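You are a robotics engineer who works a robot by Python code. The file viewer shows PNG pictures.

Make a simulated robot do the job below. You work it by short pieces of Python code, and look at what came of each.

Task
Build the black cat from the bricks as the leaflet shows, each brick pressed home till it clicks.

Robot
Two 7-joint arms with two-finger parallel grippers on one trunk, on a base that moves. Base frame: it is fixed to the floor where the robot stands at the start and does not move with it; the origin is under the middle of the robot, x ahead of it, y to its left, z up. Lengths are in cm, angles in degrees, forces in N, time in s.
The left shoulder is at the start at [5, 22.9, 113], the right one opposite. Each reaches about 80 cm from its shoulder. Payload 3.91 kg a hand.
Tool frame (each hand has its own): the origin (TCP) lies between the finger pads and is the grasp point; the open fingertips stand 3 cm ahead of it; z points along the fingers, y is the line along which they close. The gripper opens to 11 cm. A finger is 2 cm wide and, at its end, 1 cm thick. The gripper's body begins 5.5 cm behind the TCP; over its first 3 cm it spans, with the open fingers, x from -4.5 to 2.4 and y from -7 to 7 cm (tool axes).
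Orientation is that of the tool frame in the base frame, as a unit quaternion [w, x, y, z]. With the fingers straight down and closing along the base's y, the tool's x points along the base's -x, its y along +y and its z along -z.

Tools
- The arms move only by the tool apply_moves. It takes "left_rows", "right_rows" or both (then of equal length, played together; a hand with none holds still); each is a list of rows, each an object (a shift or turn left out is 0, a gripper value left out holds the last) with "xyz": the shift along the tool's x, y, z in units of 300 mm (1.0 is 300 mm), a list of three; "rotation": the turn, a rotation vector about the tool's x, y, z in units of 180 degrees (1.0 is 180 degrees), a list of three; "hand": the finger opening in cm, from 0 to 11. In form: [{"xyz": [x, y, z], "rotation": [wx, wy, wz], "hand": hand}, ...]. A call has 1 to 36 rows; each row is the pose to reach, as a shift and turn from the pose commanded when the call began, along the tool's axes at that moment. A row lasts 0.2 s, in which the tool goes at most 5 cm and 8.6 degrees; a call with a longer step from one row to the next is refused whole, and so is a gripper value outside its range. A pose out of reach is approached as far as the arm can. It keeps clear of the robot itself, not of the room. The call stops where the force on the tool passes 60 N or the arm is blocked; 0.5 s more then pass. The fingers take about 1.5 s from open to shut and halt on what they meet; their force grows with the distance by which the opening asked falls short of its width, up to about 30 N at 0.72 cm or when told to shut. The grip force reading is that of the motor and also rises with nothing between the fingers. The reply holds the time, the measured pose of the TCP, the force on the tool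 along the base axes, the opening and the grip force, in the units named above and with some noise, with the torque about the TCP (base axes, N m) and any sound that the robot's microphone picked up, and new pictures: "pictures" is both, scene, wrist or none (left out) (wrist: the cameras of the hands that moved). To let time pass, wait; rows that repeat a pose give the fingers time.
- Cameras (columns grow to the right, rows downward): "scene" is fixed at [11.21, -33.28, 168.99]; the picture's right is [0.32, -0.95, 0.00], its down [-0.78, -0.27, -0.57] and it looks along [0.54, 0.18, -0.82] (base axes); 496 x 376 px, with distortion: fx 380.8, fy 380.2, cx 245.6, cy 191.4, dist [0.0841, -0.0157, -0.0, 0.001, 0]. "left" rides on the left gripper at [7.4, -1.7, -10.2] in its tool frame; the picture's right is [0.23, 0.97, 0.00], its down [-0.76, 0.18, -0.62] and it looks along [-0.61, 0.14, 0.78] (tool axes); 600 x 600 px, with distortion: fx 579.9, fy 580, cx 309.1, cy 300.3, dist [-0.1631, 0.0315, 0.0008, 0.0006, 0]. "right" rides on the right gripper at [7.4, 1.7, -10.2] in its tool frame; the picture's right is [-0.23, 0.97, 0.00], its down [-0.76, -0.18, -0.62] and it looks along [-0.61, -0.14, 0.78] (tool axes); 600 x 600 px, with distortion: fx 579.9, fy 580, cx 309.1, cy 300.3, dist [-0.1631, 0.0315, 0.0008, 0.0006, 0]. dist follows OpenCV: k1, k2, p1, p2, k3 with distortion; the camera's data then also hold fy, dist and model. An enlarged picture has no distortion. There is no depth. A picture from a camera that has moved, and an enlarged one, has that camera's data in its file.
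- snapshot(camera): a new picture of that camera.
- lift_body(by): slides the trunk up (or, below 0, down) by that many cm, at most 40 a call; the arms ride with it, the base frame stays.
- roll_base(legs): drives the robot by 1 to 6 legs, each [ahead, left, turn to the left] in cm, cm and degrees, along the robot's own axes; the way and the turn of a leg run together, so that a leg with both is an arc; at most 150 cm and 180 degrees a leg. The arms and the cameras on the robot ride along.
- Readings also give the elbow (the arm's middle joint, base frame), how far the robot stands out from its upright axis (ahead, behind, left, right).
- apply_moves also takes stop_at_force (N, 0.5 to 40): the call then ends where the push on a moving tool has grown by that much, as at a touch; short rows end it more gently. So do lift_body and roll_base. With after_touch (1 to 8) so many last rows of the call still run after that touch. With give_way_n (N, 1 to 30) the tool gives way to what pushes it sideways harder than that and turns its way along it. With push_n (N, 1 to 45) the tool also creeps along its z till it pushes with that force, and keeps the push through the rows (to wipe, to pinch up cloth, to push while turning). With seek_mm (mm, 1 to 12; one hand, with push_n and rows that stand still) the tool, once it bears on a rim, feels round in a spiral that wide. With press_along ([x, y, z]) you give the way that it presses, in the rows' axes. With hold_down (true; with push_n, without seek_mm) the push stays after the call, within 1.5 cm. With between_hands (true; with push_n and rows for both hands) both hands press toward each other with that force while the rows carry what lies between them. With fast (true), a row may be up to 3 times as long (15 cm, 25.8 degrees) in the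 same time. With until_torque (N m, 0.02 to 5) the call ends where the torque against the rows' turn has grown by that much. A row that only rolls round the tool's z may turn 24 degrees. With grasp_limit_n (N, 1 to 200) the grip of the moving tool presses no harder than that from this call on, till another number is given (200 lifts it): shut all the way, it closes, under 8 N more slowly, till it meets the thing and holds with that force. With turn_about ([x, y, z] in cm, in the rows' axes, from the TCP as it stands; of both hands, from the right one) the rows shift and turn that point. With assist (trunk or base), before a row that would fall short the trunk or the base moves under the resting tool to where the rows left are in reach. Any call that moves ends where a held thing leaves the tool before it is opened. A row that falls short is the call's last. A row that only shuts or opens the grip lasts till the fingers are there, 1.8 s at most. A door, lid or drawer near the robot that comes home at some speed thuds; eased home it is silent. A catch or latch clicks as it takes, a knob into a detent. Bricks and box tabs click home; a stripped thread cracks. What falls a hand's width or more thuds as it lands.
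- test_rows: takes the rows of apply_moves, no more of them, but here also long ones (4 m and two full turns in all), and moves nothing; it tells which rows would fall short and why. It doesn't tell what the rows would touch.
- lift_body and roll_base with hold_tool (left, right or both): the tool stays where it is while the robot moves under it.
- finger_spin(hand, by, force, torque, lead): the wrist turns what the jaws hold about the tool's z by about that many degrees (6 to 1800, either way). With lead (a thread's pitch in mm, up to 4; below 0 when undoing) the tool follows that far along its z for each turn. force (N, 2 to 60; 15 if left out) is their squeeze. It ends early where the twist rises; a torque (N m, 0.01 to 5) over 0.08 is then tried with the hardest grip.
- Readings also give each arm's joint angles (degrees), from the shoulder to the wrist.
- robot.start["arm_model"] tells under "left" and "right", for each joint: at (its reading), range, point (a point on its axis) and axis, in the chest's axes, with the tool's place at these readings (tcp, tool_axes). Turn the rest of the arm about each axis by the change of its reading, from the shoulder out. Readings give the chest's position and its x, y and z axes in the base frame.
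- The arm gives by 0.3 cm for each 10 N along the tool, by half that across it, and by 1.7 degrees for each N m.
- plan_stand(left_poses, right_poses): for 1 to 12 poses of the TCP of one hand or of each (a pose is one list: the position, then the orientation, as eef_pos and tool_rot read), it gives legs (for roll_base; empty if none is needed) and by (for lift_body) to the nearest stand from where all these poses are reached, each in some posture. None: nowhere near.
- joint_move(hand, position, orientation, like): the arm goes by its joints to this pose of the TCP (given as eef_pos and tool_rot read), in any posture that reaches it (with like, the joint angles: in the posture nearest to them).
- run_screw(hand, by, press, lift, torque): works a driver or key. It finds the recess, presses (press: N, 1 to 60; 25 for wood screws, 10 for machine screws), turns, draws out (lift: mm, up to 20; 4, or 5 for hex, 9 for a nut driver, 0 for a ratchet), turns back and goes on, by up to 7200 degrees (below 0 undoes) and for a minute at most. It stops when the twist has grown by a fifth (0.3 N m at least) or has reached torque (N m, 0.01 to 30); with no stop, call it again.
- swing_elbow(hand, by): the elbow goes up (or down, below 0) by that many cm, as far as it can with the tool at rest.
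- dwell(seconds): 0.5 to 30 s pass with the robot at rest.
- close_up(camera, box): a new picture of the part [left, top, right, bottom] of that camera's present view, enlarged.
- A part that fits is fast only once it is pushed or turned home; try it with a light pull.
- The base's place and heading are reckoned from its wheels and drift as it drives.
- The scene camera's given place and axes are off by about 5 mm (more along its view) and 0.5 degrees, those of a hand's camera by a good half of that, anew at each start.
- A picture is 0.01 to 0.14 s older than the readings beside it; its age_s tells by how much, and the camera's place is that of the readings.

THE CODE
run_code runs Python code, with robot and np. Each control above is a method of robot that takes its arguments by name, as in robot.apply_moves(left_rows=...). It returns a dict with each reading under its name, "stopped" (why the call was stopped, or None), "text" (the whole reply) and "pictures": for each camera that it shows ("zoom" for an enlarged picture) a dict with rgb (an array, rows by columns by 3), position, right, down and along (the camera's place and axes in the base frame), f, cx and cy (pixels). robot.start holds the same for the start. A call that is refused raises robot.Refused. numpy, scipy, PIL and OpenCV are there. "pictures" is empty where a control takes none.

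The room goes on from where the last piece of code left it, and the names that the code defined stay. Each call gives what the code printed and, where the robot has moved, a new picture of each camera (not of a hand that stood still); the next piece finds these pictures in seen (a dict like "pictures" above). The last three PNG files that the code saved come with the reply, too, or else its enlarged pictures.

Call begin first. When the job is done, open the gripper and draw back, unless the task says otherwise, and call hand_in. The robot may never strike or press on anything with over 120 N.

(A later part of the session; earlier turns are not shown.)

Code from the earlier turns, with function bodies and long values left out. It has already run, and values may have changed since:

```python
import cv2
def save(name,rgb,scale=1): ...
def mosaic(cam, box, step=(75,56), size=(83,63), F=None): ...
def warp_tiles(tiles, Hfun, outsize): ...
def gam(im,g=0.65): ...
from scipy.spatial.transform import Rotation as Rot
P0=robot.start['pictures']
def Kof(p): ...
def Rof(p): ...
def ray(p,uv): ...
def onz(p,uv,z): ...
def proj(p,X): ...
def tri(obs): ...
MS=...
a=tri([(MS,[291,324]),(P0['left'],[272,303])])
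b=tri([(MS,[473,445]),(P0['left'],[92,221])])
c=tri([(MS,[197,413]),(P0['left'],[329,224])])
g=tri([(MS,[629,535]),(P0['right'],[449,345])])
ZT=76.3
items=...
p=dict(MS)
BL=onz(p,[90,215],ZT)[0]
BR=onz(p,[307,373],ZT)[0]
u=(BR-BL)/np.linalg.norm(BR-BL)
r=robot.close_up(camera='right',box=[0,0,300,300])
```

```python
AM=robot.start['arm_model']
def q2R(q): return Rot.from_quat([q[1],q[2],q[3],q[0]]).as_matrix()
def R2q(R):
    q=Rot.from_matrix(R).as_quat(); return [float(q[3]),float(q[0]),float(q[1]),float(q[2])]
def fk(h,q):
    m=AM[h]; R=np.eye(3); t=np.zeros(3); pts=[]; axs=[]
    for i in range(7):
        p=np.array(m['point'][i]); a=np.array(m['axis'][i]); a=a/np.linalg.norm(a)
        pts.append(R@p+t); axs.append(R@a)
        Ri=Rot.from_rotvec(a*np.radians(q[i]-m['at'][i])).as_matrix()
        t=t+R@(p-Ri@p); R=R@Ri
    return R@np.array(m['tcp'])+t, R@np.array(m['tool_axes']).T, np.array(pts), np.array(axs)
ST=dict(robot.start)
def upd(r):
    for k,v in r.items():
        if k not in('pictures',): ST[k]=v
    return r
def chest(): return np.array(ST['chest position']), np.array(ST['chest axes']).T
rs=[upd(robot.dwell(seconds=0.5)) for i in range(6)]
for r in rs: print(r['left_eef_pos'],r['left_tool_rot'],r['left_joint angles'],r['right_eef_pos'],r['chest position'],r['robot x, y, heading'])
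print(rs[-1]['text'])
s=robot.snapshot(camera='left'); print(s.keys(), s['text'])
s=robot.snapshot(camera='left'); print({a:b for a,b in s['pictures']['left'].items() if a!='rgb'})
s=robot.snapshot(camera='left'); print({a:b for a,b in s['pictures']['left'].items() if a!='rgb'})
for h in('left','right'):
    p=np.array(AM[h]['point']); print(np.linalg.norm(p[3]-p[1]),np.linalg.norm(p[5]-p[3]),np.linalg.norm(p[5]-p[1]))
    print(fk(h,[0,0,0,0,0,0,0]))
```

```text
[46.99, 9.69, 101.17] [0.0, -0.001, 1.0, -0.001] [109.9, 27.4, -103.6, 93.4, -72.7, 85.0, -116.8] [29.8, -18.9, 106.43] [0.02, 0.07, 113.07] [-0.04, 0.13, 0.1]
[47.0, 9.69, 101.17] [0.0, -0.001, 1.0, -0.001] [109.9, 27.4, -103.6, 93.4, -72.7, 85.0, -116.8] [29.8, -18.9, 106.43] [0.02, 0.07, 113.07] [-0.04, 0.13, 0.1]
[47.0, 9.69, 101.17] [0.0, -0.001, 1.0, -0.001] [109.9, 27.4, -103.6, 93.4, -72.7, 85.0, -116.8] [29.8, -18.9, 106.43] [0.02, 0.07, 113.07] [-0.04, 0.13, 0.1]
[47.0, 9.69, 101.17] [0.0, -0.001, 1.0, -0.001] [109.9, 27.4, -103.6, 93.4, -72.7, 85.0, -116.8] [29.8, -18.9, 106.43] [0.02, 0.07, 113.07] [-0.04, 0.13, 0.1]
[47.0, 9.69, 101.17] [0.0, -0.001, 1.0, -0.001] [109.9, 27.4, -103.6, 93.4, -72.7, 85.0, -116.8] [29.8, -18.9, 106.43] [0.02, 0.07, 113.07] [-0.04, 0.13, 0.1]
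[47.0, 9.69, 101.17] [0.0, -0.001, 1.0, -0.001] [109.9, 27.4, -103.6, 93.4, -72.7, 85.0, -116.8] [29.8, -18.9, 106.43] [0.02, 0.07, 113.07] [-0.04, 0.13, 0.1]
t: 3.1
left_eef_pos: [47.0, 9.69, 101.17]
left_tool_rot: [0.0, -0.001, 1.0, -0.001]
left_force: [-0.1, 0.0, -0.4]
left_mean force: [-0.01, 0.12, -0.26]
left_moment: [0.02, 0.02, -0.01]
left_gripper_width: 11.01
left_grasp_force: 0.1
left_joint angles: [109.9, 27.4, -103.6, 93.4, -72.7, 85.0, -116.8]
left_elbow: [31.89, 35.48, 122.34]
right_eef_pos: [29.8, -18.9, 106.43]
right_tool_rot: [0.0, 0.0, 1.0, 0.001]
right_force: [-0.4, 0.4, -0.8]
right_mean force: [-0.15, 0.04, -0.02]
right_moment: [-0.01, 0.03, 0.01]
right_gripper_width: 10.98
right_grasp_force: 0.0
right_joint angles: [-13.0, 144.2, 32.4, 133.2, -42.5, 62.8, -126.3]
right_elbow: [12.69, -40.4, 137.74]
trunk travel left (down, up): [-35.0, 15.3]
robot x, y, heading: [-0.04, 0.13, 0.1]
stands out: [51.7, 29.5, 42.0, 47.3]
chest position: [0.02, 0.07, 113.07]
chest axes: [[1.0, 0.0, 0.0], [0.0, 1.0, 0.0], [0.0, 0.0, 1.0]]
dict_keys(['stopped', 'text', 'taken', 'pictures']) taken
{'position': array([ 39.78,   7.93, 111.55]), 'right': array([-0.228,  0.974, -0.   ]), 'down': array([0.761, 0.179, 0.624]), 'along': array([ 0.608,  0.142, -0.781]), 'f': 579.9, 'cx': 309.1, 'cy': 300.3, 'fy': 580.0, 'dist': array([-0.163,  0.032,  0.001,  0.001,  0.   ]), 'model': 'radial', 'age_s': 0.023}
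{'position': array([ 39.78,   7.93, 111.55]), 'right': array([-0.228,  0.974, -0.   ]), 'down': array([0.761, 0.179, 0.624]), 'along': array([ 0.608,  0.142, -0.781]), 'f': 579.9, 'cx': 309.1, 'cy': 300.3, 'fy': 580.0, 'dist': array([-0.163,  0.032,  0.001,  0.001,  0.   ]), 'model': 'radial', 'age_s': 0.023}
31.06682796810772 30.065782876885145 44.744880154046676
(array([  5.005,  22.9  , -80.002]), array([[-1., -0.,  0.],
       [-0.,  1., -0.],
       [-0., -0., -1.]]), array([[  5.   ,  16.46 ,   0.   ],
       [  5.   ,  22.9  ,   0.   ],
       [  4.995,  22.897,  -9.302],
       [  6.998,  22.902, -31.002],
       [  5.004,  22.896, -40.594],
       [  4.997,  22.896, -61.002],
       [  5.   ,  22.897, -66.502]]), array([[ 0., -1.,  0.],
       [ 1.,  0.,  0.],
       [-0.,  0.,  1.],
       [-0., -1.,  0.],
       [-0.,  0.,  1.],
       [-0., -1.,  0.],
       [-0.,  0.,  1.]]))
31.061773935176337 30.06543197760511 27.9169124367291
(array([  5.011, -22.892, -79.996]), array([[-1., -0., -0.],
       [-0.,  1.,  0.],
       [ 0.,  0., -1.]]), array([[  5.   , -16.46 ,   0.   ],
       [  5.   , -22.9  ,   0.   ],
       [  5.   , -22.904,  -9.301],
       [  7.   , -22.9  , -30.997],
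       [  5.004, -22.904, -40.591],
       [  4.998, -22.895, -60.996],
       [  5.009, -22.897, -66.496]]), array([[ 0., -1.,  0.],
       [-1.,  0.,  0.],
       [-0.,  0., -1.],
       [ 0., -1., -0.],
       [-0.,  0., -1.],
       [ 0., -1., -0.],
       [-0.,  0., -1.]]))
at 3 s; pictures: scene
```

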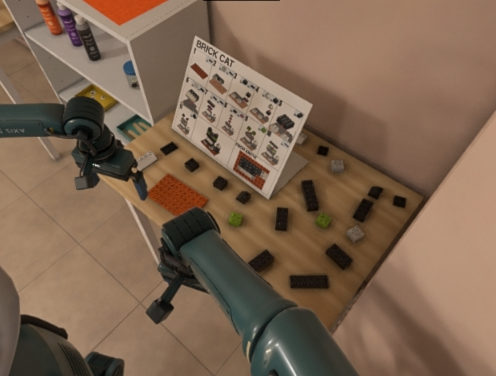

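```python
def pose(h): return np.array(ST[h+'_eef_pos'],float), q2R(ST[h+'_tool_rot'])
def Rz(d): return Rot.from_euler('z',d,degrees=True).as_matrix()
def Ry(d): return Rot.from_euler('y',d,degrees=True).as_matrix()
def Rx(d): return Rot.from_euler('x',d,degrees=True).as_matrix()
RD=np.diag([-1.,1,-1])
def down(yaw,pitch=0,roll=0):
    # yaw: direction the camera looks towards (deg from base x); pitch>0: fingers tilted forward
    return Rz(yaw)@Ry(-pitch)@Rx(roll)@RD
def mkrows(p0,R0,wps,step=4.0,astep=8.0,hand=None):
    rows=[];pa,Ra=p0,R0
    for pb,Rb in wps:
        pb=np.array(pb,float)
        rv=Rot.from_matrix(Ra.T@Rb).as_rotvec()
        n=max(1,int(np.ceil(max(np.linalg.norm(pb-pa)/step,np.degrees(np.linalg.norm(rv))/astep))))
        for k in range(1,n+1):
            p=pa+(pb-pa)*k/n; R=Ra@Rot.from_rotvec(rv*k/n).as_matrix()
            row={'xyz':(R0.T@(p-p0)/30).tolist(),'rotation':(Rot.from_matrix(R0.T@R).as_rotvec()/np.pi).tolist()}
            if hand is not None: row['hand']=float(hand)
            rows.append(row)
        pa,Ra=pb,Rb
    return rows
def brief(h,r=None):
    r=r or ST
    print(h,'pos',r[h+'_eef_pos'],'F',r[h+'_force'],'w',r[h+'_gripper_width'],'g',r[h+'_grasp_force'],'q',r[h+'_joint angles'],'elb',r[h+'_elbow'],'stopped',r['stopped'])
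def extra(r):
    known=('t:','left_','right_','trunk travel','robot x','stands out','chest ')
    for l in r['text'].split('\n'):
        if not l.startswith(known): print('  >>',l)
def goto(h,p,R=None,hand=None,step=4.0,astep=8.0,quiet=False,**kw):
    p0,R0=pose(h)
    if R is None: R=R0
    rows=mkrows(p0,R0,[(p,R)],step,astep,hand)
    assert len(rows)<=36,len(rows)
    r=upd(robot.apply_moves(**{h+'_rows':rows},**kw))
    if not quiet or r['stopped']: brief(h,r)
    extra(r)
    return r
def test(h,wps):
    p0,R0=pose(h)
    rows=mkrows(p0,R0,wps,1e3,170)
    r=robot.test_rows(**{h+'_rows':rows}); print(r['text']); return r
p,R=pose('left')
test('left',[(p,down(-90)),(p,down(-170))]); test('left',[(p,down(90)),(p,down(170))])
```

```text
left hand would fall short: row 1, 2 (row 1: joint 7 at its end (1 is at the shoulder); short by 0.0 cm and 32.0 degrees; another posture of the arm reaches the last pose; with assist the robot looks for a place from which the rows are in reach)
every row is in reach
at 3 s; pictures: scene
```

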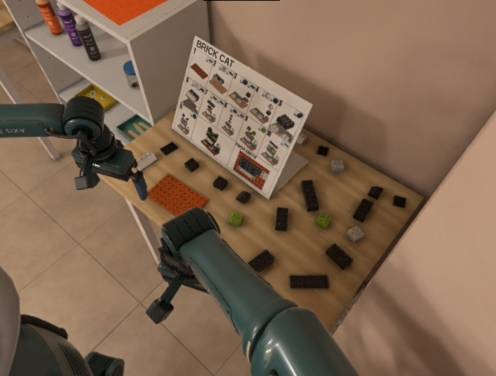

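```python
p,R=pose('left')
goto('left',p,down(70,25)); a1=robot.snapshot(camera='left')['pictures']['left']
goto('left',p,down(170,0)); a2=robot.snapshot(camera='left')['pictures']['left']
goto('left',p,down(175,25)); a3=robot.snapshot(camera='left')['pictures']['left']
save('a.png',gam(np.hstack([a['rgb'][::-1,::-1] for a in (a1,a2,a3)])))
```

```text
left pos [47.04, 9.51, 101.13] F [0.8, 0.4, -0.4] w 11.01 g 0.1 q [117.6, 13.5, -114.9, 93.1, -79.0, 92.2, -38.5] elb [32.57, 28.42, 126.67] stopped None
  >> left joints allow a turn about the tool's z of: [130.0, -220.0]
left pos [47.13, 9.79, 101.28] F [-0.8, 0.2, -0.1] w 11.01 g 0.2 q [120.0, 24.3, -117.6, 93.7, -63.0, 75.6, 49.5] elb [30.59, 33.99, 126.54] stopped None
  >> left joints allow a turn about the tool's z of: [220.0, -140.0]
left pos [46.81, 9.59, 101.22] F [-0.3, 0.5, 0.5] w 11.01 g 0.1 q [111.1, 15.8, -116.2, 70.6, -46.8, 97.8, 42.1] elb [33.56, 29.76, 123.05] stopped None
  >> left joints allow a turn about the tool's z of: [220.0, -140.0]
at 10 s; pictures: scene, left, a.png
```

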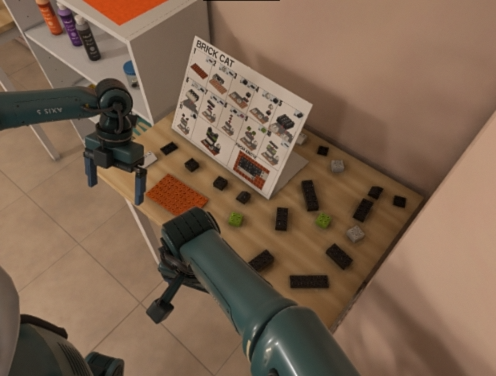

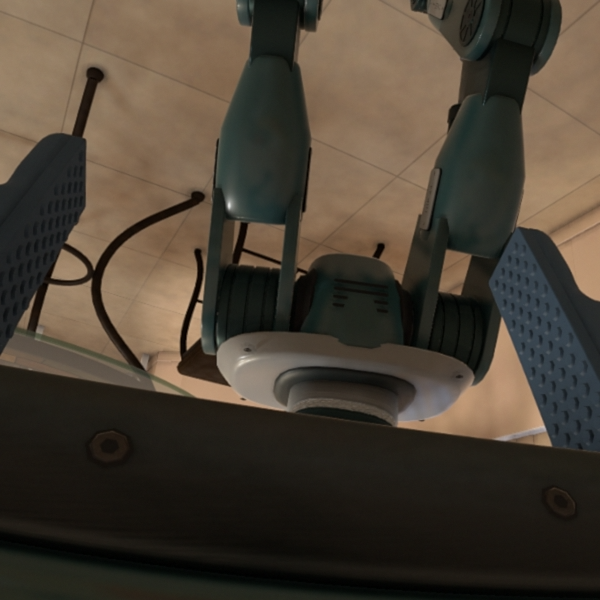

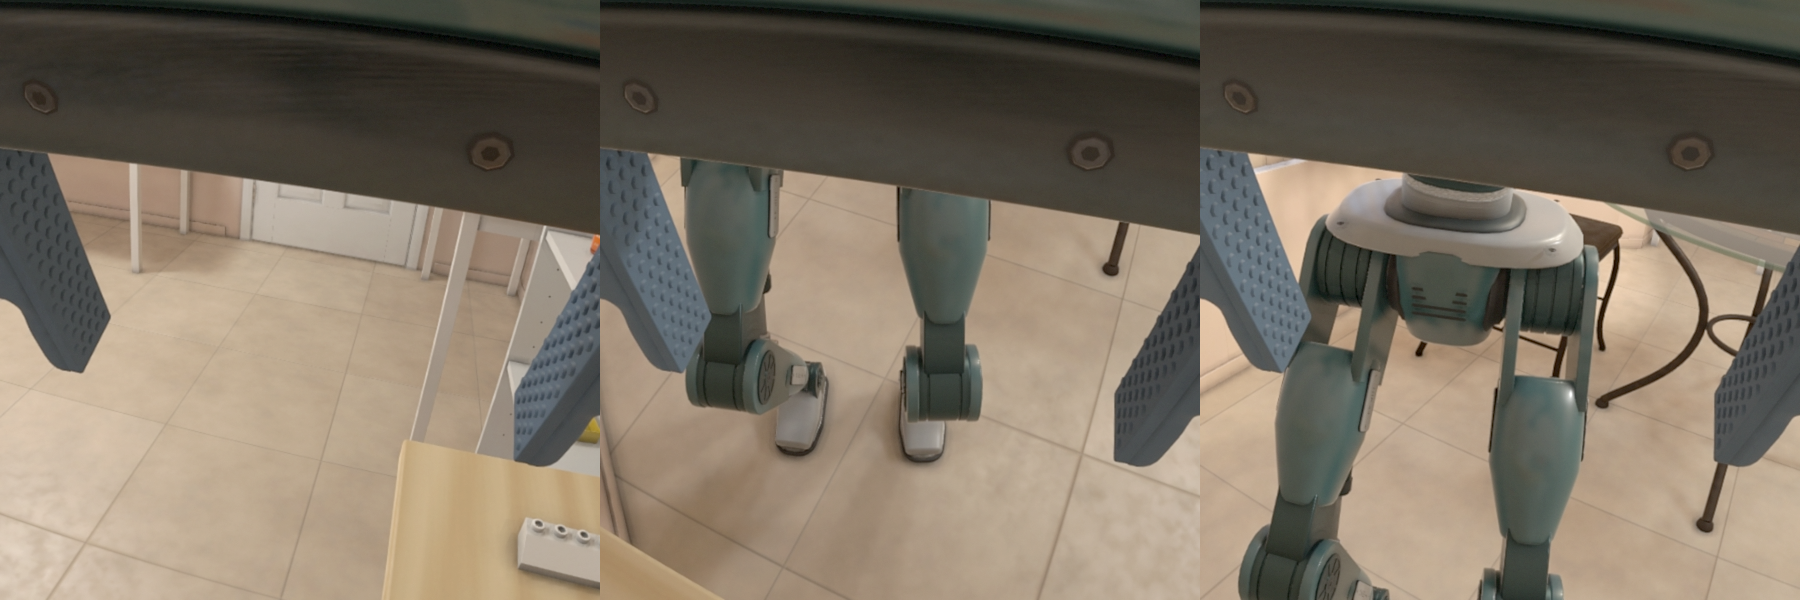

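```python
goto('left',[44,14,108],down(20,0))
r=upd(robot.roll_base(legs=[[8,12,0],[0,0,-22.2]])); print(r['text'])
```

```text
left pos [44.15, 14.02, 107.93] F [0.5, 0.7, 0.0] w 11.01 g 0.1 q [112.6, 36.8, -94.0, 99.8, -70.6, 96.2, -96.7] elb [29.21, 39.79, 122.65] stopped None
  >> left joints allow a turn about the tool's z of: [70.0, -290.0]
t: 17.1
left_eef_pos: [54.48, 8.51, 107.89]
left_tool_rot: [0.001, 0.02, 1.0, -0.001]
left_force: [0.6, 0.7, 0.1]
left_moment: [0.03, 0.0, -0.02]
left_gripper_width: 11.01
left_grasp_force: 0.0
left_joint angles: [112.6, 36.8, -94.0, 99.7, -70.6, 96.2, -96.6]
left_elbow: [50.21, 37.88, 122.8]
right_eef_pos: [28.48, -16.6, 106.31]
right_tool_rot: [0.001, 0.193, 0.981, 0.001]
right_force: [1.4, -0.6, 0.3]
right_moment: [-0.01, 0.01, -0.03]
right_gripper_width: 10.98
right_grasp_force: 0.0
right_joint angles: [-13.0, 144.2, 32.4, 133.2, -42.6, 62.7, -126.3]
right_elbow: [4.57, -29.92, 137.93]
trunk travel left (down, up): [-35.0, 15.3]
robot x, y, heading: [8.25, 12.02, -22.3]
stands out: [48.9, 29.5, 46.1, 47.2]
chest position: [8.21, 12.08, 113.14]
chest axes: [[0.9252, -0.3794, 0.0], [0.3794, 0.9252, -0.0003], [0.0001, 0.0003, 1.0]]
at 17 s; pictures: scene, right, left
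```

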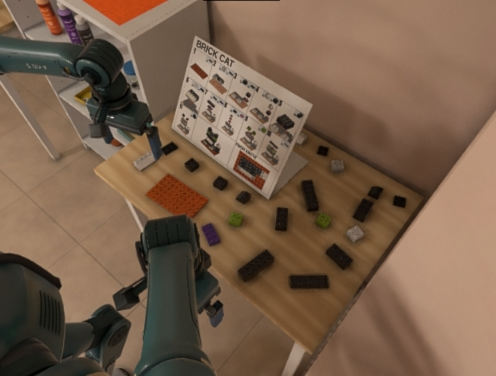

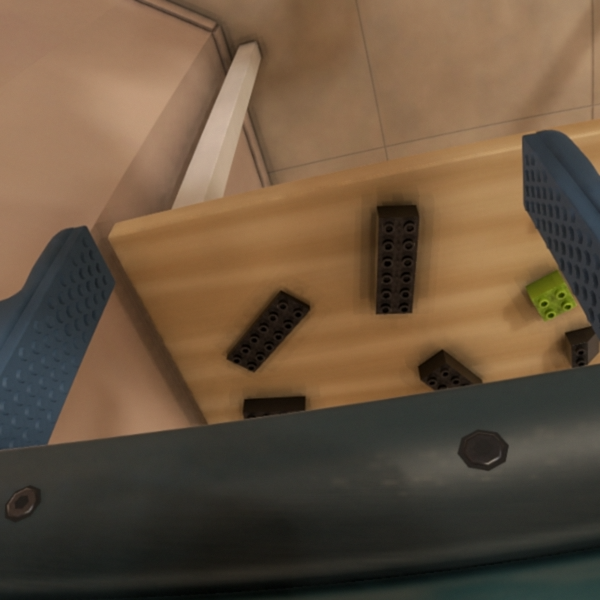

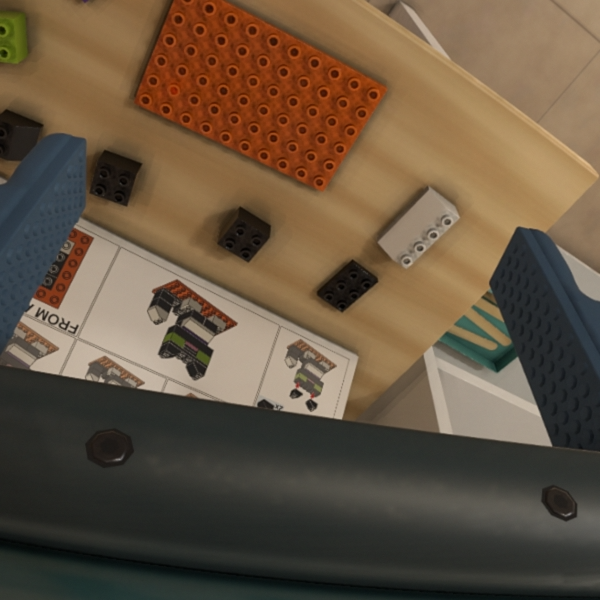

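```python
r=upd(robot.roll_base(legs=[[14.5,4,0]])); print(r['text'])
TO=np.array([33,-40.3,0.]); TYAW=-22.2
def T2B(p): return TO+Rz(TYAW)@np.array(p,float)
def B2T(p): return (np.array(p,float)-TO)@Rz(TYAW)
def tdown(yaw,pitch=0,roll=0): return down(yaw+TYAW,pitch,roll)
print(B2T(ST['chest position']),B2T(ST['left_eef_pos']),B2T(ST['right_eef_pos']),B2T(ST['right_elbow']))
```

```text
t: 18.8
left_eef_pos: [69.37, 6.75, 107.85]
left_tool_rot: [0.0, 0.02, 1.0, 0.0]
left_force: [1.0, 1.6, 0.0]
left_moment: [0.01, -0.02, -0.01]
left_gripper_width: 11.01
left_grasp_force: 0.0
left_joint angles: [112.6, 36.8, -94.0, 99.8, -70.6, 96.2, -96.6]
left_elbow: [65.15, 36.46, 123.15]
right_eef_pos: [43.45, -18.32, 106.4]
right_tool_rot: [0.001, 0.194, 0.981, 0.0]
right_force: [0.3, 0.1, -0.7]
right_moment: [-0.03, 0.0, 0.01]
right_gripper_width: 10.98
right_grasp_force: 0.1
right_joint angles: [-13.0, 144.2, 32.4, 133.2, -42.6, 62.7, -126.3]
right_elbow: [19.22, -31.62, 137.87]
trunk travel left (down, up): [-35.0, 15.3]
robot x, y, heading: [23.29, 10.69, -22.2]
stands out: [48.9, 29.5, 46.1, 47.2]
chest position: [23.15, 10.43, 113.05]
chest axes: [[0.9246, -0.3809, -0.0002], [0.3809, 0.9246, -0.0002], [0.0003, 0.0001, 1.0]]
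[-28.288  43.248 113.05 ] [ 15.897  57.304 107.85 ] [  1.37   24.299 106.4  ] [-16.038   2.83  137.87 ]
at 19 s; pictures: scene, right, left
```

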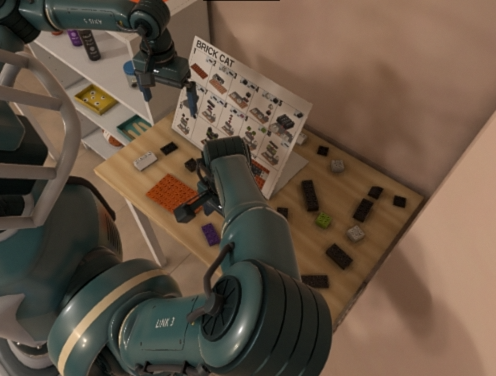

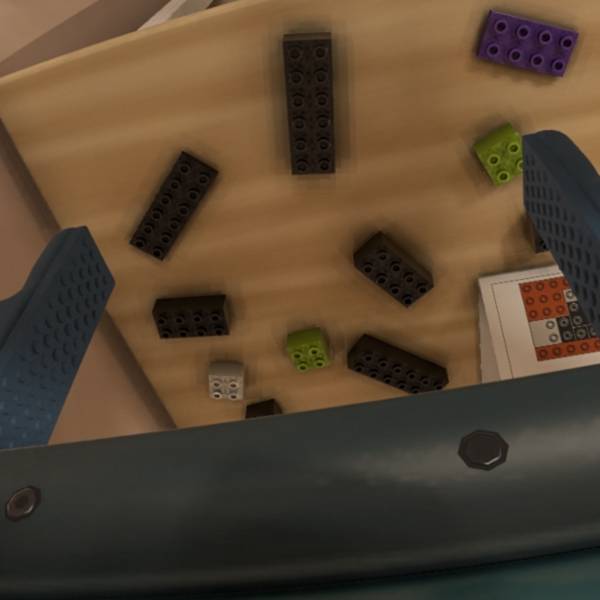

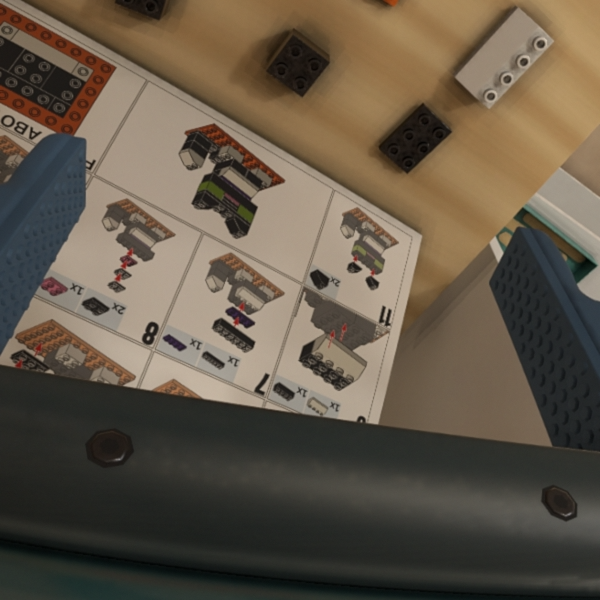

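```python
LIM=np.array(AM['left']['range'])
def rotv(a,deg):
    t=np.radians(deg); x,y,z=a; c,s=np.cos(t),np.sin(t); C=1-c
    return np.array([[c+x*x*C,x*y*C-z*s,x*z*C+y*s],[y*x*C+z*s,c+y*y*C,y*z*C-x*s],[z*x*C-y*s,z*y*C+x*s,c+z*z*C]])
def fkc(h,q):
    s=1 if h=='left' else -1
    S=np.array([5,22.9*s,0.])
    R3=rotv((0,-1,0),q[0])@rotv((s,0,0),q[1])@rotv((0,0,s),q[2])
    E=S+R3@np.array([2,0,-31.]); R4=R3@rotv((0,-1,0),q[3]); W=E+R4@np.array([-2,0,-30.])
    R7=R4@rotv((0,0,s),q[4])@rotv((0,-1,0),q[5])@rotv((0,0,s),q[6])
    return W+R7@np.array([0,0,-19.]),R7@RD,S,E,W
def fkb(h,q,ch=None):
    c,Rc=ch or chest(); p,R,S,E,W=fkc(h,q)
    return c+Rc@p,Rc@R,c+Rc@S,c+Rc@E,c+Rc@W
def wrap(a): return (np.array(a)+180)%360-180
def ik(h,p,R,ch=None,sw=None,margin=3):
    c,Rc=ch or chest(); s=1 if h=='left' else -1
    p=Rc.T@(np.array(p)-c); R=Rc.T@R
    S=np.array([5,22.9*s,0.]); W=p-19*R[:,2]; d=np.linalg.norm(W-S)
    l1=np.hypot(2,31);l2=np.hypot(2,30)
    cs=(d*d-l1*l1-l2*l2)/(2*l1*l2)
    if abs(cs)>1: return []
    q4=np.degrees(np.arccos(cs)+np.arctan2(2,31)+np.arctan2(2,30))
    if not LIM[3,0]+margin<q4<LIM[3,1]-margin: return []
    w0=np.array([2,0,-31.])+rotv((0,-1,0),q4)@np.array([-2,0,-30.]); w0/=np.linalg.norm(w0)
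    u=(W-S)/d; e0=np.array([2,0,-31.]); e0=e0-w0*(e0@w0); e0/=np.linalg.norm(e0)
    A=np.c_[w0,e0,np.cross(w0,e0)]
    dn=np.array([0,0,-1.]); dn=dn-u*(dn@u); dn/=np.linalg.norm(dn); sd=np.cross(u,dn)*s
    out=[]
    for a in (np.arange(-40,221,10) if sw is None else np.atleast_1d(sw)):
        e=dn*np.cos(np.radians(a))+sd*np.sin(np.radians(a))
        R3=np.c_[u,e,np.cross(u,e)]@A.T
        e1=Rot.from_matrix(R3).as_euler('YXZ',degrees=True)
        Rw=(R3@rotv((0,-1,0),q4)).T@R@RD
        e2=Rot.from_matrix(Rw).as_euler('ZYZ',degrees=True)
        for a1 in (e1,[e1[0]+180,180-e1[1],e1[2]+180]):
            for a2 in (e2,[e2[0]+180,-e2[1],e2[2]+180]):
                q=wrap([-a1[0],s*a1[1],s*a1[2],q4,s*a2[0],-a2[1],s*a2[2]])
                if np.all(q>LIM[:,0]+margin) and np.all(q<LIM[:,1]-margin): out.append((a,q))
    return out
for h in('left','right'):
    q=ST[h+'_joint angles']; p,R,S,E,W=fkb(h,q); print(p,ST[h+'_eef_pos'],E,ST[h+'_elbow'])
    sol=ik(h,p,R); print(min(sol,key=lambda x:np.abs(x[1]-q).sum()),q,len(sol))
# shelf corner, from scene (vertical edge) and the wall corner
print('wall corner floor',B2T(onz(seen['right'],[[0,0]],0)))
print('shelf top corner ray',[B2T(onz(P0['scene'],[[128,41]],z)[0]) for z in (105,110,115,120)])
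print('table corners',B2T(onz(P0['scene'],[[95,171],[313,353]],ZT)))
```

```text
[ 69.283   6.649 107.884] [69.37, 6.75, 107.85] [ 65.222  36.223 122.906] [65.15, 36.46, 123.15]
(np.int64(100), array([114.957,  36.617, -97.063,  99.8  , -69.073,  94.366, -97.276])) [112.6, 36.8, -94.0, 99.8, -70.6, 96.2, -96.6] 14
[ 43.462 -18.357 106.383] [43.45, -18.32, 106.4] [ 19.363 -31.443 137.785] [19.22, -31.62, 137.87]
(np.int64(130), array([ -18.322,  138.422,   39.1  ,  133.2  ,  -47.862,   67.902, -120.627])) [-13.0, 144.2, 32.4, 133.2, -42.6, 62.7, -126.3] 20
wall corner floor [[ -2.431 -36.937  -0.   ]]
shelf top corner ray [array([ 26.837,  83.805, 105.   ]), array([ 22.957,  77.121, 110.   ]), array([ 19.076,  70.438, 115.   ]), array([ 15.195,  63.754, 120.   ])]
table corners [[ 0.92  79.226 76.3  ]
 [ 1.661 -0.585 76.3  ]]
at 19 s; pictures: none, as the robot has not moved
```

```python
BOX={'table':([0,-1,73],[58,80,76.3]),'rwall':([0,-90,0],[70,-2,250]),'bwall':([59,-90,0],[90,200,250]),'shelf':([26,82,0],[59,170,106]),'frame':([56,55,106],[60,85,170])}
LEAF=dict(a=np.array([27.0,33,76.3]),u=np.array([0,1.,0]),lu=42.2,v=np.array([15,0,26.2])/np.hypot(15,26.2),lv=np.hypot(15,26.2))
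def dists(P):
    d={}
    for k,(lo,hi) in BOX.items():
        q=np.maximum(np.array(lo)-P,P-np.array(hi)); d[k]=np.linalg.norm(np.maximum(q,0),axis=1)+np.minimum(q.max(1),0)
    r=P-LEAF['a']; a=np.clip(r@LEAF['u'],0,LEAF['lu']); b=np.clip(r@LEAF['v'],0,LEAF['lv'])
    d['leaf']=np.linalg.norm(r-a[:,None]*LEAF['u']-b[:,None]*LEAF['v'],axis=1)
    return d
def body(h,q,ch=None,w=5.):
    p,R,S,E,W=fkb(h,q,ch); s=1 if h=='left' else -1
    pts=[];rad=[];nm=[]
    def add(P,r,n): pts.append(P);rad.append(r);nm.append(n)
    for t in np.linspace(0.2,1,7): add(S+(E-S)*t,6.5,'upper')
    for t in np.linspace(0.1,1,10): add(E+(W-E)*t,5.5-1.0*t,'fore')
    for z in(-15,-12): add(p+R@[0,0,z],4,'wrist')
    for y in(-5.5,-2.7,0,2.7,5.5):
        for x in(-3,1):
            for z in(-7,-10): add(p+R@[x,y,z],1.7,'body')
    add(p+R@[8.3,-1.7*s,-11.4],2.8,'cam'); add(p+R@[5,-1*s,-13],1.7,'cam')
    for y in(-1,1):
        for z in(-4,-2,0): add(p+R@[0,y*(w/2+.9),z],1.3,'finger')
    return B2T(np.array(pts)),np.array(rad),nm
def clear(h,q,ch=None,w=5.,skip=()):
    P,r,nm=body(h,q,ch,w); best=(1e9,'','')
    for k,d in dists(P).items():
        d=d-r
        if k=='table': d=np.where(np.array(nm)=='finger',1e9,d)
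        if k in skip: continue
        i=d.argmin()
        if d[i]<best[0]: best=(round(float(d[i]),1),k,nm[i])
    return best
for h in('left','right'): print(clear(h,ST[h+'_joint angles'],w=11))
def campose(h,p,R):
    s=1 if h=='left' else -1
    return p+R@[7.4,-1.7*s,-10.2]
def tcp_for_cam(h,c,R):
    s=1 if h=='left' else -1
    return np.array(c)-R@[7.4,-1.7*s,-10.2]
R=tdown(65,25); p=tcp_for_cam('right',T2B([29,13,106]),R); print(B2T(p))
for a,q in ik('right',p,R): print(a,q.round(0),clear('right',q,w=11))
test('right',[(p,R)])
```

```text
(20.9, 'shelf', 'body')
(10.3, 'rwall', 'upper')
[35.197 22.267 99.883]
10 [  66.   10.   -7.   57.   36. -110.  -54.] (10.8, 'rwall', 'upper')
10 [  66.   10.   -7.   57. -144.  110.  126.] (10.8, 'rwall', 'upper')
20 [  67.   14.  -16.   57.   46. -106.  -50.] (8.7, 'rwall', 'upper')
20 [  67.   14.  -16.   57. -134.  106.  130.] (8.7, 'rwall', 'upper')
30 [  69.   19.  -25.   57.   55. -103.  -47.] (6.7, 'rwall', 'upper')
30 [  69.   19.  -25.   57. -125.  103.  133.] (6.7, 'rwall', 'upper')
40 [ 72.  23. -35.  57.  65. -99. -45.] (4.9, 'rwall', 'upper')
40 [  72.   23.  -35.   57. -115.   99.  135.] (4.9, 'rwall', 'upper')
50 [ 75.  26. -45.  57.  74. -94. -43.] (3.3, 'rwall', 'upper')
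50 [  75.   26.  -45.   57. -106.   94.  137.] (3.3, 'rwall', 'upper')
60 [ 79.  29. -56.  57.  82. -89. -42.] (2.1, 'rwall', 'upper')
60 [ 79.  29. -56.  57. -98.  89. 138.] (2.1, 'rwall', 'upper')
70 [ 84.  31. -67.  57.  91. -85. -42.] (1.2, 'rwall', 'upper')
70 [ 84.  31. -67.  57. -89.  85. 138.] (1.2, 'rwall', 'upper')
80 [ 89.  33. -79.  57. 100. -80. -42.] (0.6, 'rwall', 'upper')
80 [ 89.  33. -79.  57. -80.  80. 138.] (0.6, 'rwall', 'upper')
90 [ 94.  33. -90.  57. 109. -75. -43.] (0.4, 'rwall', 'upper')
90 [ 94.  33. -90.  57. -71.  75. 137.] (0.4, 'rwall', 'upper')
100 [ 100.   33. -102.   57.  118.  -71.  -45.] (0.6, 'rwall', 'upper')
100 [ 100.   33. -102.   57.  -62.   71.  135.] (0.6, 'rwall', 'upper')
110 [ 105.   31. -114.   57.  128.  -67.  -48.] (1.2, 'rwall', 'upper')
110 [ 105.   31. -114.   57.  -52.   67.  132.] (1.2, 'rwall', 'upper')
120 [ 110.   29. -125.   57.  138.  -63.  -52.] (2.2, 'rwall', 'upper')
120 [ 110.   29. -125.   57.  -42.   63.  128.] (2.2, 'rwall', 'upper')
130 [ 114.   26. -136.   57.  149.  -60.  -56.] (3.5, 'rwall', 'upper')
130 [ 114.   26. -136.   57.  -31.   60.  124.] (3.5, 'rwall', 'upper')
220 [ 116.  -13.  141.   57. -112.  -74.  -97.] (11.0, 'rwall', 'cam')
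220 [116. -13. 141.  57.  68.  74.  83.] (11.0, 'rwall', 'cam')
right hand would fall short: row 1 (row 1: joint 1, 7 at its end (1 is at the shoulder); short by 13.4 cm and 27.0 degrees; another posture of the arm reaches the last pose; with assist the robot looks for a place from which the rows are in reach)
at 19 s; pictures: scene
```

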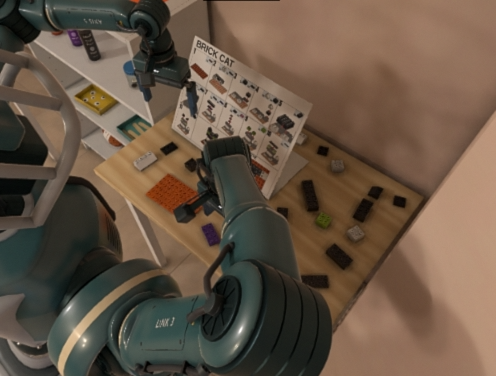

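```python
def jpath(h,q0,q1,n=20,w=11,ch=None):
    q0=np.array(q0);q1=np.array(q1); cs=[];ps=[]
    for t in np.linspace(0,1,n+1):
        q=q0+(q1-q0)*t; cs.append(clear(h,q,ch,w=w)); ps.append(B2T(fkb(h,q,ch)[0]))
    ps=np.array(ps); return min(cs),ps.min(0).round(0),ps.max(0).round(0)
R=tdown(0); p=T2B([5,28,104])
for a,q in ik('right',p,R): print(a,q.round(0),clear('right',q,w=11),jpath('right',ST['right_joint angles'],q))
```

```text
80 [  91.   45.  -69.  127.  103. -107.   84.] (-4.7, 'rwall', 'upper') ((-4.7, 'rwall', 'upper'), array([  1.,  12., 104.]), array([ 21.,  28., 128.]))
80 [ 91.  45. -69. 127. -77. 107. -96.] (-4.7, 'rwall', 'upper') ((-4.7, 'rwall', 'upper'), array([  1.,  13., 103.]), array([  5.,  28., 109.]))
90 [103.  47. -83. 127. 107. -98.  81.] (-4.8, 'rwall', 'upper') ((-4.8, 'rwall', 'upper'), array([  1.,  12., 104.]), array([ 21.,  29., 127.]))
90 [103.  47. -83. 127. -73.  98. -99.] (-4.8, 'rwall', 'upper') ((-4.8, 'rwall', 'upper'), array([  1.,  13., 104.]), array([  5.,  28., 109.]))
100 [116.  47. -97. 127. 111. -89.  78.] (-3.4, 'rwall', 'upper') ((-3.4, 'rwall', 'upper'), array([  1.,  14., 104.]), array([ 21.,  30., 127.]))
100 [ 116.   47.  -97.  127.  -69.   89. -102.] (-3.4, 'rwall', 'upper') ((-3.4, 'rwall', 'upper'), array([  1.,  13., 104.]), array([  5.,  28., 110.]))
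110 [ 128.   45. -111.  127.  116.  -81.   75.] (-1.6, 'rwall', 'upper') ((-1.8, 'rwall', 'upper'), array([  1.,  15., 104.]), array([ 20.,  31., 126.]))
110 [ 128.   45. -111.  127.  -64.   81. -105.] (-1.6, 'rwall', 'upper') ((-1.8, 'rwall', 'upper'), array([  1.,  14., 104.]), array([  5.,  29., 110.]))
110 [-52. 135.  69. 127. 116. -81.  75.] (-1.6, 'rwall', 'upper') ((-1.6, 'rwall', 'upper'), array([  1.,  24., 104.]), array([ 17.,  43., 117.]))
110 [ -52.  135.   69.  127.  -64.   81. -105.] (-1.6, 'rwall', 'upper') ((-1.6, 'rwall', 'upper'), array([  1.,  24., 104.]), array([  5.,  28., 106.]))
120 [ 139.   41. -123.  127.  121.  -73.   70.] (0.7, 'rwall', 'upper') ((-0.8, 'rwall', 'upper'), array([  1.,  16., 104.]), array([ 19.,  33., 126.]))
120 [ 139.   41. -123.  127.  -59.   73. -110.] (0.7, 'rwall', 'upper') ((-0.8, 'rwall', 'upper'), array([  1.,  14., 104.]), array([  5.,  31., 110.]))
120 [-41. 139.  57. 127. 121. -73.  70.] (0.7, 'rwall', 'upper') ((0.7, 'rwall', 'upper'), array([  1.,  24., 104.]), array([ 17.,  42., 117.]))
120 [ -41.  139.   57.  127.  -59.   73. -110.] (0.7, 'rwall', 'upper') ((0.7, 'rwall', 'upper'), array([  1.,  24., 104.]), array([  5.,  28., 106.]))
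130 [ 148.   35. -133.  127.  127.  -65.   65.] (3.4, 'rwall', 'upper') ((-0.7, 'rwall', 'upper'), array([  1.,  18., 104.]), array([ 18.,  35., 126.]))
130 [ 148.   35. -133.  127.  -53.   65. -115.] (3.4, 'rwall', 'upper') ((-0.7, 'rwall', 'upper'), array([  1.,  15., 104.]), array([  5.,  33., 110.]))
140 [ 155.   29. -141.  127.  134.  -59.   58.] (6.6, 'rwall', 'upper') ((-1.1, 'rwall', 'upper'), array([  1.,  19., 104.]), array([ 17.,  38., 126.]))
140 [ 155.   29. -141.  127.  -46.   59. -122.] (6.6, 'rwall', 'upper') ((-1.1, 'rwall', 'upper'), array([  1.,  16., 103.]), array([  5.,  35., 110.]))
at 19 s; pictures: none, as the robot has not moved
```

```python
r=upd(robot.roll_base(legs=[[0,11,0]])); print(B2T(ST['chest position']),ST['robot x, y, heading'])
R=tdown(0); p=T2B([8,36,104])
for a,q in ik('right',p,R):
    if q[5]>0: print(a,q.round(0),clear('right',q,w=11),jpath('right',ST['right_joint angles'],q))
print()
R=tdown(-90,20); p=T2B([-15,105,92])
for a,q in ik('left',p,R):
    print(a,q.round(0),clear('left',q,w=11),jpath('left',ST['left_joint angles'],q))
```

```text
[-28.388  54.396 112.97 ] [27.46, 20.46, -22.3]
80 [  91.   49.  -71.  121.  -79.  107. -106.] (4.8, 'rwall', 'upper') ((3.4, 'rwall', 'upper'), array([  1.,  22., 103.]), array([  8.,  36., 109.]))
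90 [ 104.   51.  -86.  121.  -74.   98. -109.] (4.5, 'rwall', 'upper') ((3.5, 'rwall', 'upper'), array([  1.,  22., 103.]), array([  8.,  36., 110.]))
100 [ 118.   51. -102.  121.  -70.   90. -111.] (5.2, 'rwall', 'upper') ((3.8, 'rwall', 'upper'), array([  1.,  23., 104.]), array([  8.,  36., 110.]))
100 [ -62.  129.   78.  121.  -70.   90. -111.] (5.2, 'rwall', 'upper') ((5.2, 'rwall', 'upper'), array([  1.,  35., 104.]), array([  8.,  37., 106.]))
110 [ 130.   48. -116.  121.  -65.   81. -115.] (6.7, 'rwall', 'upper') ((4.2, 'rwall', 'upper'), array([  1.,  23., 104.]), array([  8.,  37., 110.]))
110 [ -50.  132.   64.  121.  -65.   81. -115.] (6.7, 'rwall', 'upper') ((6.7, 'rwall', 'upper'), array([  1.,  35., 104.]), array([  8.,  37., 106.]))
120 [ 141.   43. -129.  121.  -59.   74. -119.] (8.8, 'rwall', 'upper') ((4.5, 'rwall', 'upper'), array([  1.,  24., 104.]), array([  8.,  39., 110.]))
120 [ -39.  137.   51.  121.  -59.   74. -119.] (8.8, 'rwall', 'upper') ((8.8, 'rwall', 'upper'), array([  1.,  35., 104.]), array([  8.,  36., 106.]))
130 [ 149.   37. -139.  121.  -53.   66. -124.] (11.6, 'rwall', 'upper') ((4.4, 'rwall', 'upper'), array([  1.,  25., 103.]), array([  8.,  42., 110.]))
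130 [ -31.  143.   41.  121.  -53.   66. -124.] (11.6, 'rwall', 'upper') ((11.6, 'rwall', 'upper'), array([  1.,  35., 104.]), array([  8.,  36., 106.]))

70 [ -63.   43.   77.  117.   95. -110. -103.] (33.3, 'shelf', 'finger') ((-3.4, 'shelf', 'finger'), array([-15.,  54.,  86.]), array([ 30., 107., 125.]))
70 [-63.  43.  77. 117. -85. 110.  77.] (33.3, 'shelf', 'finger') ((5.1, 'shelf', 'cam'), array([-15.,  65.,  87.]), array([ 16., 105., 108.]))
70 [ 117.  137. -103.  117.   95. -110. -103.] (33.3, 'shelf', 'finger') ((10.2, 'shelf', 'finger'), array([-15.,  65.,  92.]), array([ 26., 116., 128.]))
70 [ 117.  137. -103.  117.  -85.  110.   77.] (33.3, 'shelf', 'finger') ((3.7, 'shelf', 'finger'), array([-15.,  68.,  92.]), array([ 16., 105., 108.]))
80 [ 106.  135. -100.  117.  100. -102. -104.] (33.3, 'shelf', 'finger') ((7.1, 'shelf', 'finger'), array([-15.,  65.,  92.]), array([ 26., 115., 125.]))
80 [ 106.  135. -100.  117.  -80.  102.   76.] (33.3, 'shelf', 'finger') ((3.6, 'shelf', 'finger'), array([-15.,  68.,  92.]), array([ 16., 105., 108.]))
90 [  94.  134.  -97.  117.  105.  -93. -106.] (33.3, 'shelf', 'finger') ((4.7, 'shelf', 'finger'), array([-15.,  65.,  92.]), array([ 26., 114., 121.]))
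90 [ 94. 134. -97. 117. -75.  93.  74.] (33.3, 'shelf', 'finger') ((3.7, 'shelf', 'finger'), array([-15.,  68.,  92.]), array([ 16., 105., 108.]))
100 [  82.  133.  -94.  117.  110.  -85. -109.] (33.3, 'shelf', 'finger') ((1.1, 'shelf', 'finger'), array([-15.,  65.,  91.]), array([ 26., 112., 119.]))
100 [ 82. 133. -94. 117. -70.  85.  71.] (33.3, 'shelf', 'finger') ((3.8, 'shelf', 'finger'), array([-15.,  68.,  92.]), array([ 16., 105., 108.]))
110 [  69.  133.  -90.  117.  115.  -77. -112.] (33.3, 'shelf', 'finger') ((-0.0, 'shelf', 'finger'), array([-15.,  65.,  90.]), array([ 26., 111., 116.]))
110 [ 69. 133. -90. 117. -65.  77.  68.] (33.3, 'shelf', 'finger') ((3.5, 'shelf', 'body'), array([-15.,  68.,  91.]), array([ 16., 105., 108.]))
120 [  57.  133.  -86.  117.  122.  -69. -117.] (33.3, 'shelf', 'finger') ((-2.2, 'shelf', 'finger'), array([-15.,  65.,  89.]), array([ 25., 110., 114.]))
120 [ 57. 133. -86. 117. -58.  69.  63.] (33.3, 'shelf', 'finger') ((3.6, 'shelf', 'body'), array([-15.,  68.,  90.]), array([ 16., 105., 108.]))
130 [  45.  134.  -83.  117.  129.  -62. -122.] (33.3, 'shelf', 'finger') ((-1.6, 'shelf', 'finger'), array([-15.,  65.,  88.]), array([ 24., 110., 112.]))
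130 [ 45. 134. -83. 117. -51.  62.  58.] (33.3, 'shelf', 'finger') ((3.4, 'shelf', 'body'), array([-15.,  68.,  89.]), array([ 16., 105., 108.]))
140 [  33.  135.  -80.  117.  138.  -56. -129.] (33.3, 'shelf', 'finger') ((-2.4, 'shelf', 'finger'), array([-15.,  65.,  87.]), array([ 23., 109., 110.]))
140 [ 33. 135. -80. 117. -42.  56.  51.] (33.3, 'shelf', 'finger') ((3.8, 'shelf', 'body'), array([-15.,  68.,  88.]), array([ 16., 105., 108.]))
150 [  22.  137.  -77.  117.  148.  -51. -138.] (33.3, 'shelf', 'finger') ((-2.0, 'shelf', 'finger'), array([-15.,  65.,  86.]), array([ 22., 109., 109.]))
150 [ 22. 137. -77. 117. -32.  51.  42.] (33.3, 'shelf', 'finger') ((4.1, 'shelf', 'body'), array([-15.,  68.,  87.]), array([ 16., 105., 108.]))
160 [  11.  139.  -75.  117.  160.  -47. -148.] (33.3, 'shelf', 'finger') ((-1.3, 'shelf', 'finger'), array([-15.,  65.,  84.]), array([ 21., 109., 108.]))
160 [ 11. 139. -75. 117. -20.  47.  32.] (33.3, 'shelf', 'finger') ((4.6, 'shelf', 'body'), array([-15.,  68.,  86.]), array([ 16., 105., 108.]))
170 [ -0. 141. -74. 117.  -7.  45.  20.] (33.3, 'shelf', 'finger') ((5.2, 'shelf', 'body'), array([-15.,  68.,  86.]), array([ 16., 105., 108.]))
180 [-10. 143. -73. 117.   7.  45.   8.] (33.3, 'shelf', 'finger') ((5.5, 'shelf', 'fore'), array([-15.,  68.,  86.]), array([ 16., 105., 108.]))
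190 [160.  34. 107. 117.  20.  47.  -4.] (33.3, 'shelf', 'finger') ((13.1, 'shelf', 'body'), array([-50.,  59.,  92.]), array([ 16., 107., 145.]))
200 [ 150.   32.  107.  117. -148.  -51.  166.] (33.3, 'shelf', 'finger') ((13.1, 'shelf', 'body'), array([-54.,  57.,  92.]), array([ 17., 119., 165.]))
200 [150.  32. 107. 117.  32.  51. -14.] (33.3, 'shelf', 'finger') ((13.1, 'shelf', 'body'), array([-47.,  59.,  92.]), array([ 16., 107., 144.]))
210 [ 141.   29.  106.  117. -138.  -56.  157.] (33.3, 'shelf', 'finger') ((13.1, 'shelf', 'body'), array([-51.,  56.,  92.]), array([ 17., 119., 165.]))
210 [141.  29. 106. 117.  42.  56. -23.] (33.3, 'shelf', 'finger') ((13.1, 'shelf', 'body'), array([-44.,  59.,  92.]), array([ 16., 108., 143.]))
220 [ 132.   27.  105.  117. -129.  -62.  150.] (31.4, 'shelf', 'upper') ((13.1, 'shelf', 'body'), array([-47.,  56.,  92.]), array([ 17., 120., 165.]))
220 [132.  27. 105. 117.  51.  62. -30.] (31.4, 'shelf', 'upper') ((13.1, 'shelf', 'body'), array([-42.,  59.,  92.]), array([ 16., 108., 142.]))
at 21 s; pictures: scene, right, left
```

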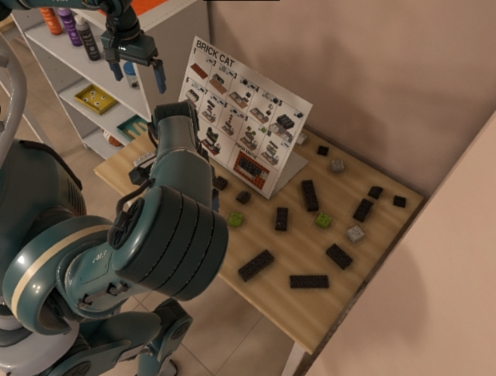

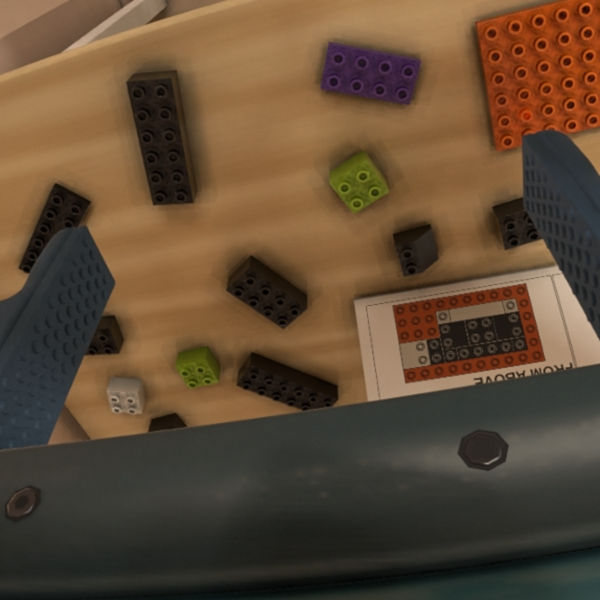

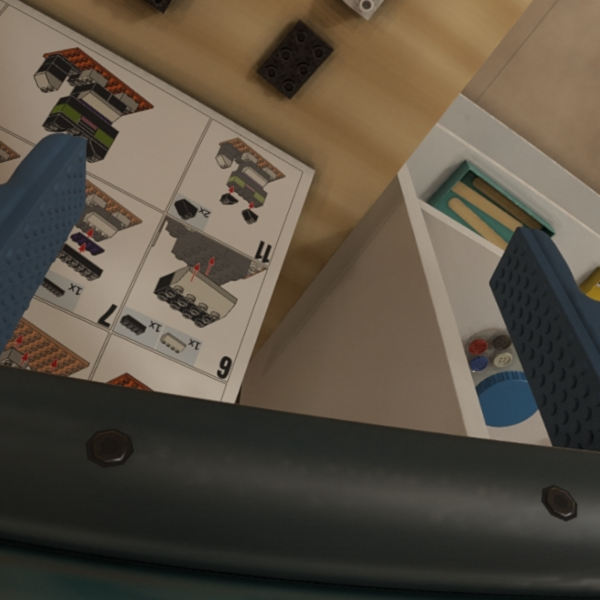

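```python
r=upd(robot.lift_body(by=12)); print(r['stopped'],ST['chest position'],ST['trunk travel left (down, up)'],ST['stands out'])
goto('left',T2B([3,85,112]),tdown(100))
goto('left',T2B([-5,108,100]),tdown(235,15))
a1=robot.snapshot(camera='left')['pictures']['left']
save('a.png',gam(a1['rgb'][::-1,::-1]),1.5)
```

```text
None [27.41, 20.61, 124.9] [-47.0, 3.3] [48.9, 29.5, 46.0, 47.3]
left pos [67.85, 37.31, 111.93] F [0.3, 0.3, 0.8] w 11.01 g 0.1 q [114.0, 81.4, -101.8, 133.5, -79.3, 95.9, -27.6] elb [58.07, 65.68, 127.08] stopped None
  >> left joints allow a turn about the tool's z of: [140.0, -200.0]
left pos [69.16, 61.62, 99.95] F [-0.1, -0.3, 0.2] w 11.01 g 0.0 q [106.1, 110.7, -112.2, 103.0, -85.8, 94.3, 49.3] elb [44.22, 70.59, 121.41] stopped None
  >> left joints allow a turn about the tool's z of: [220.0, -120.0]
at 29 s; pictures: scene, right, left, a.png
```

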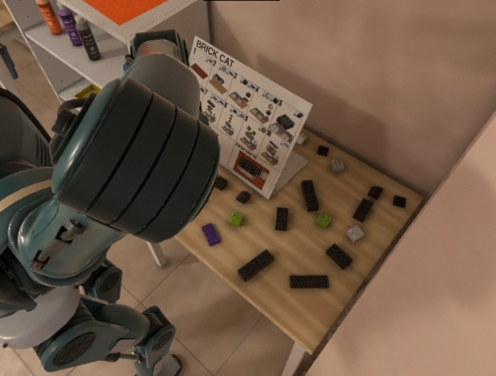

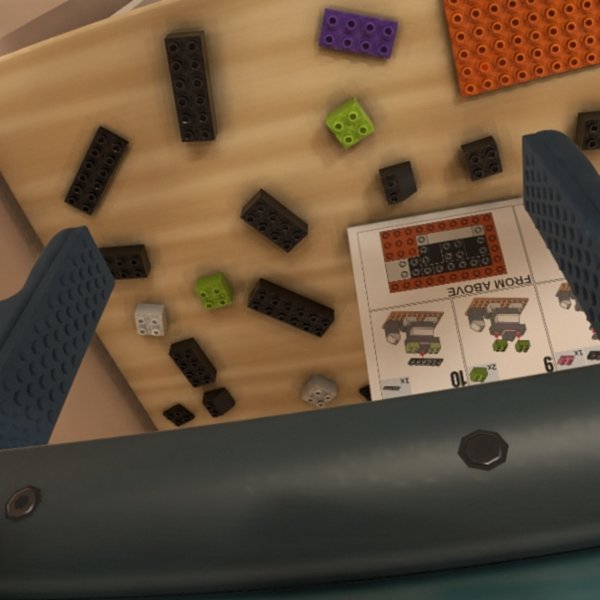

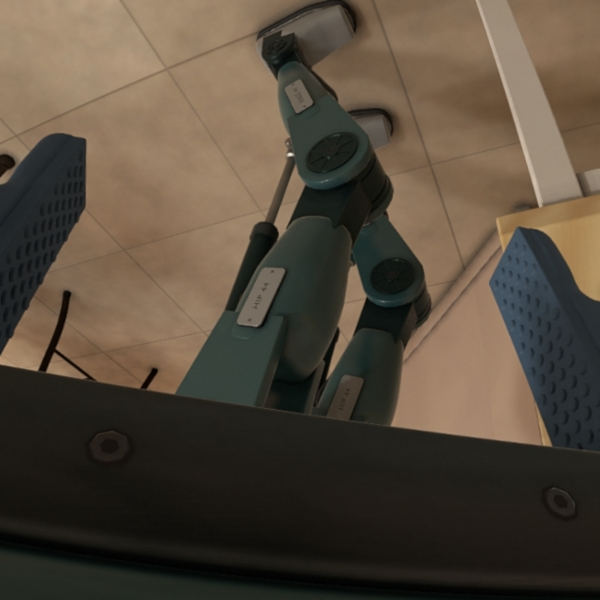

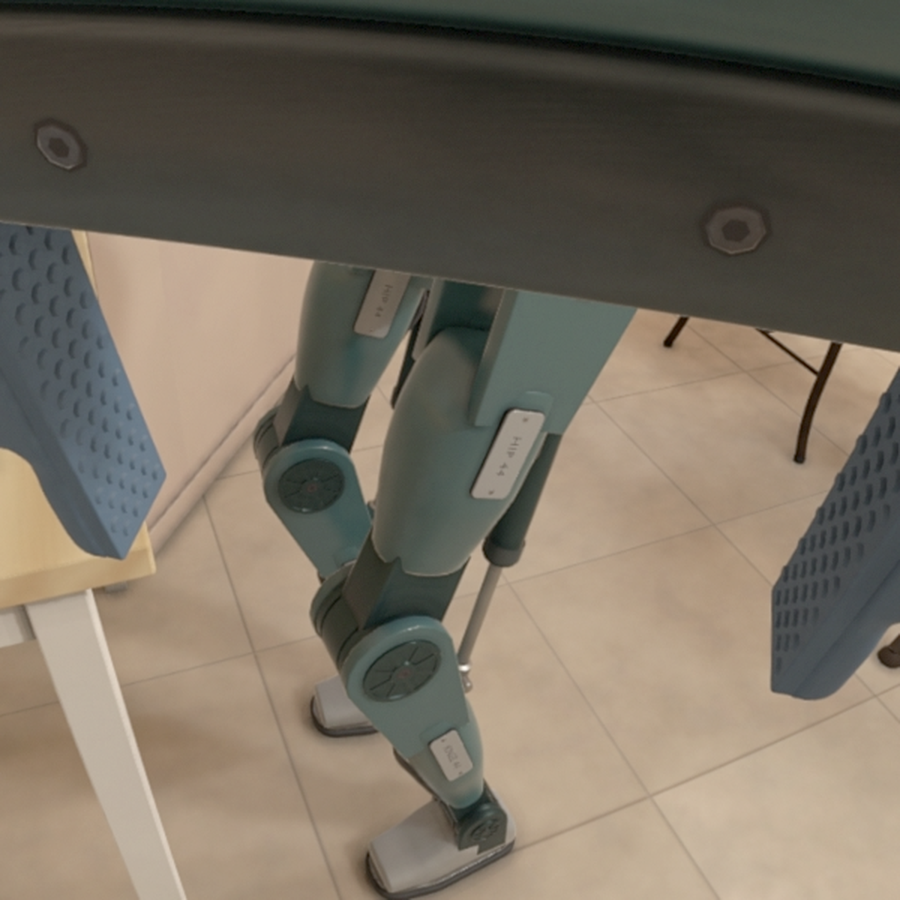

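```python
goto('left',T2B([-10,108,98]),tdown(250,55))
a2=robot.snapshot(camera='left')['pictures']['left']
goto('left',T2B([-22,108,98]),tdown(265,55))
a3=robot.snapshot(camera='left')['pictures']['left']
def grid(p,l):
    im=gam(p['rgb']).copy(); c=B2T(ST['chest position'])
    for df in range(-30,31,10):
        pts=proj(p,[T2B([c[0]+df,c[1]+l,z]) for z in range(60,131,10)]).astype(np.int32)
        for u in pts: cv2.circle(im,tuple(int(x) for x in u),2,(255,0,0) if df else (255,255,0),-1)
    return im[::-1,::-1]
save('a.png',np.hstack([grid(a2,0),grid(a3,0)]),1.5)
```

```text
left pos [64.58, 63.58, 98.25] F [-0.5, 0.2, -0.6] w 11.01 g 0.1 q [92.1, 99.3, -124.2, 71.9, -46.2, 104.6, 34.7] elb [49.43, 69.55, 123.77] stopped None
  >> left joints allow a turn about the tool's z of: [210.0, -140.0]
left pos [53.26, 68.16, 98.06] F [0.0, 0.3, -0.6] w 11.01 g 0.1 q [83.3, 120.6, -120.6, 80.7, -46.3, 99.9, 32.7] elb [37.98, 70.67, 126.03] stopped None
  >> left joints allow a turn about the tool's z of: [210.0, -160.0]
at 32 s; pictures: scene, left, a.png
```

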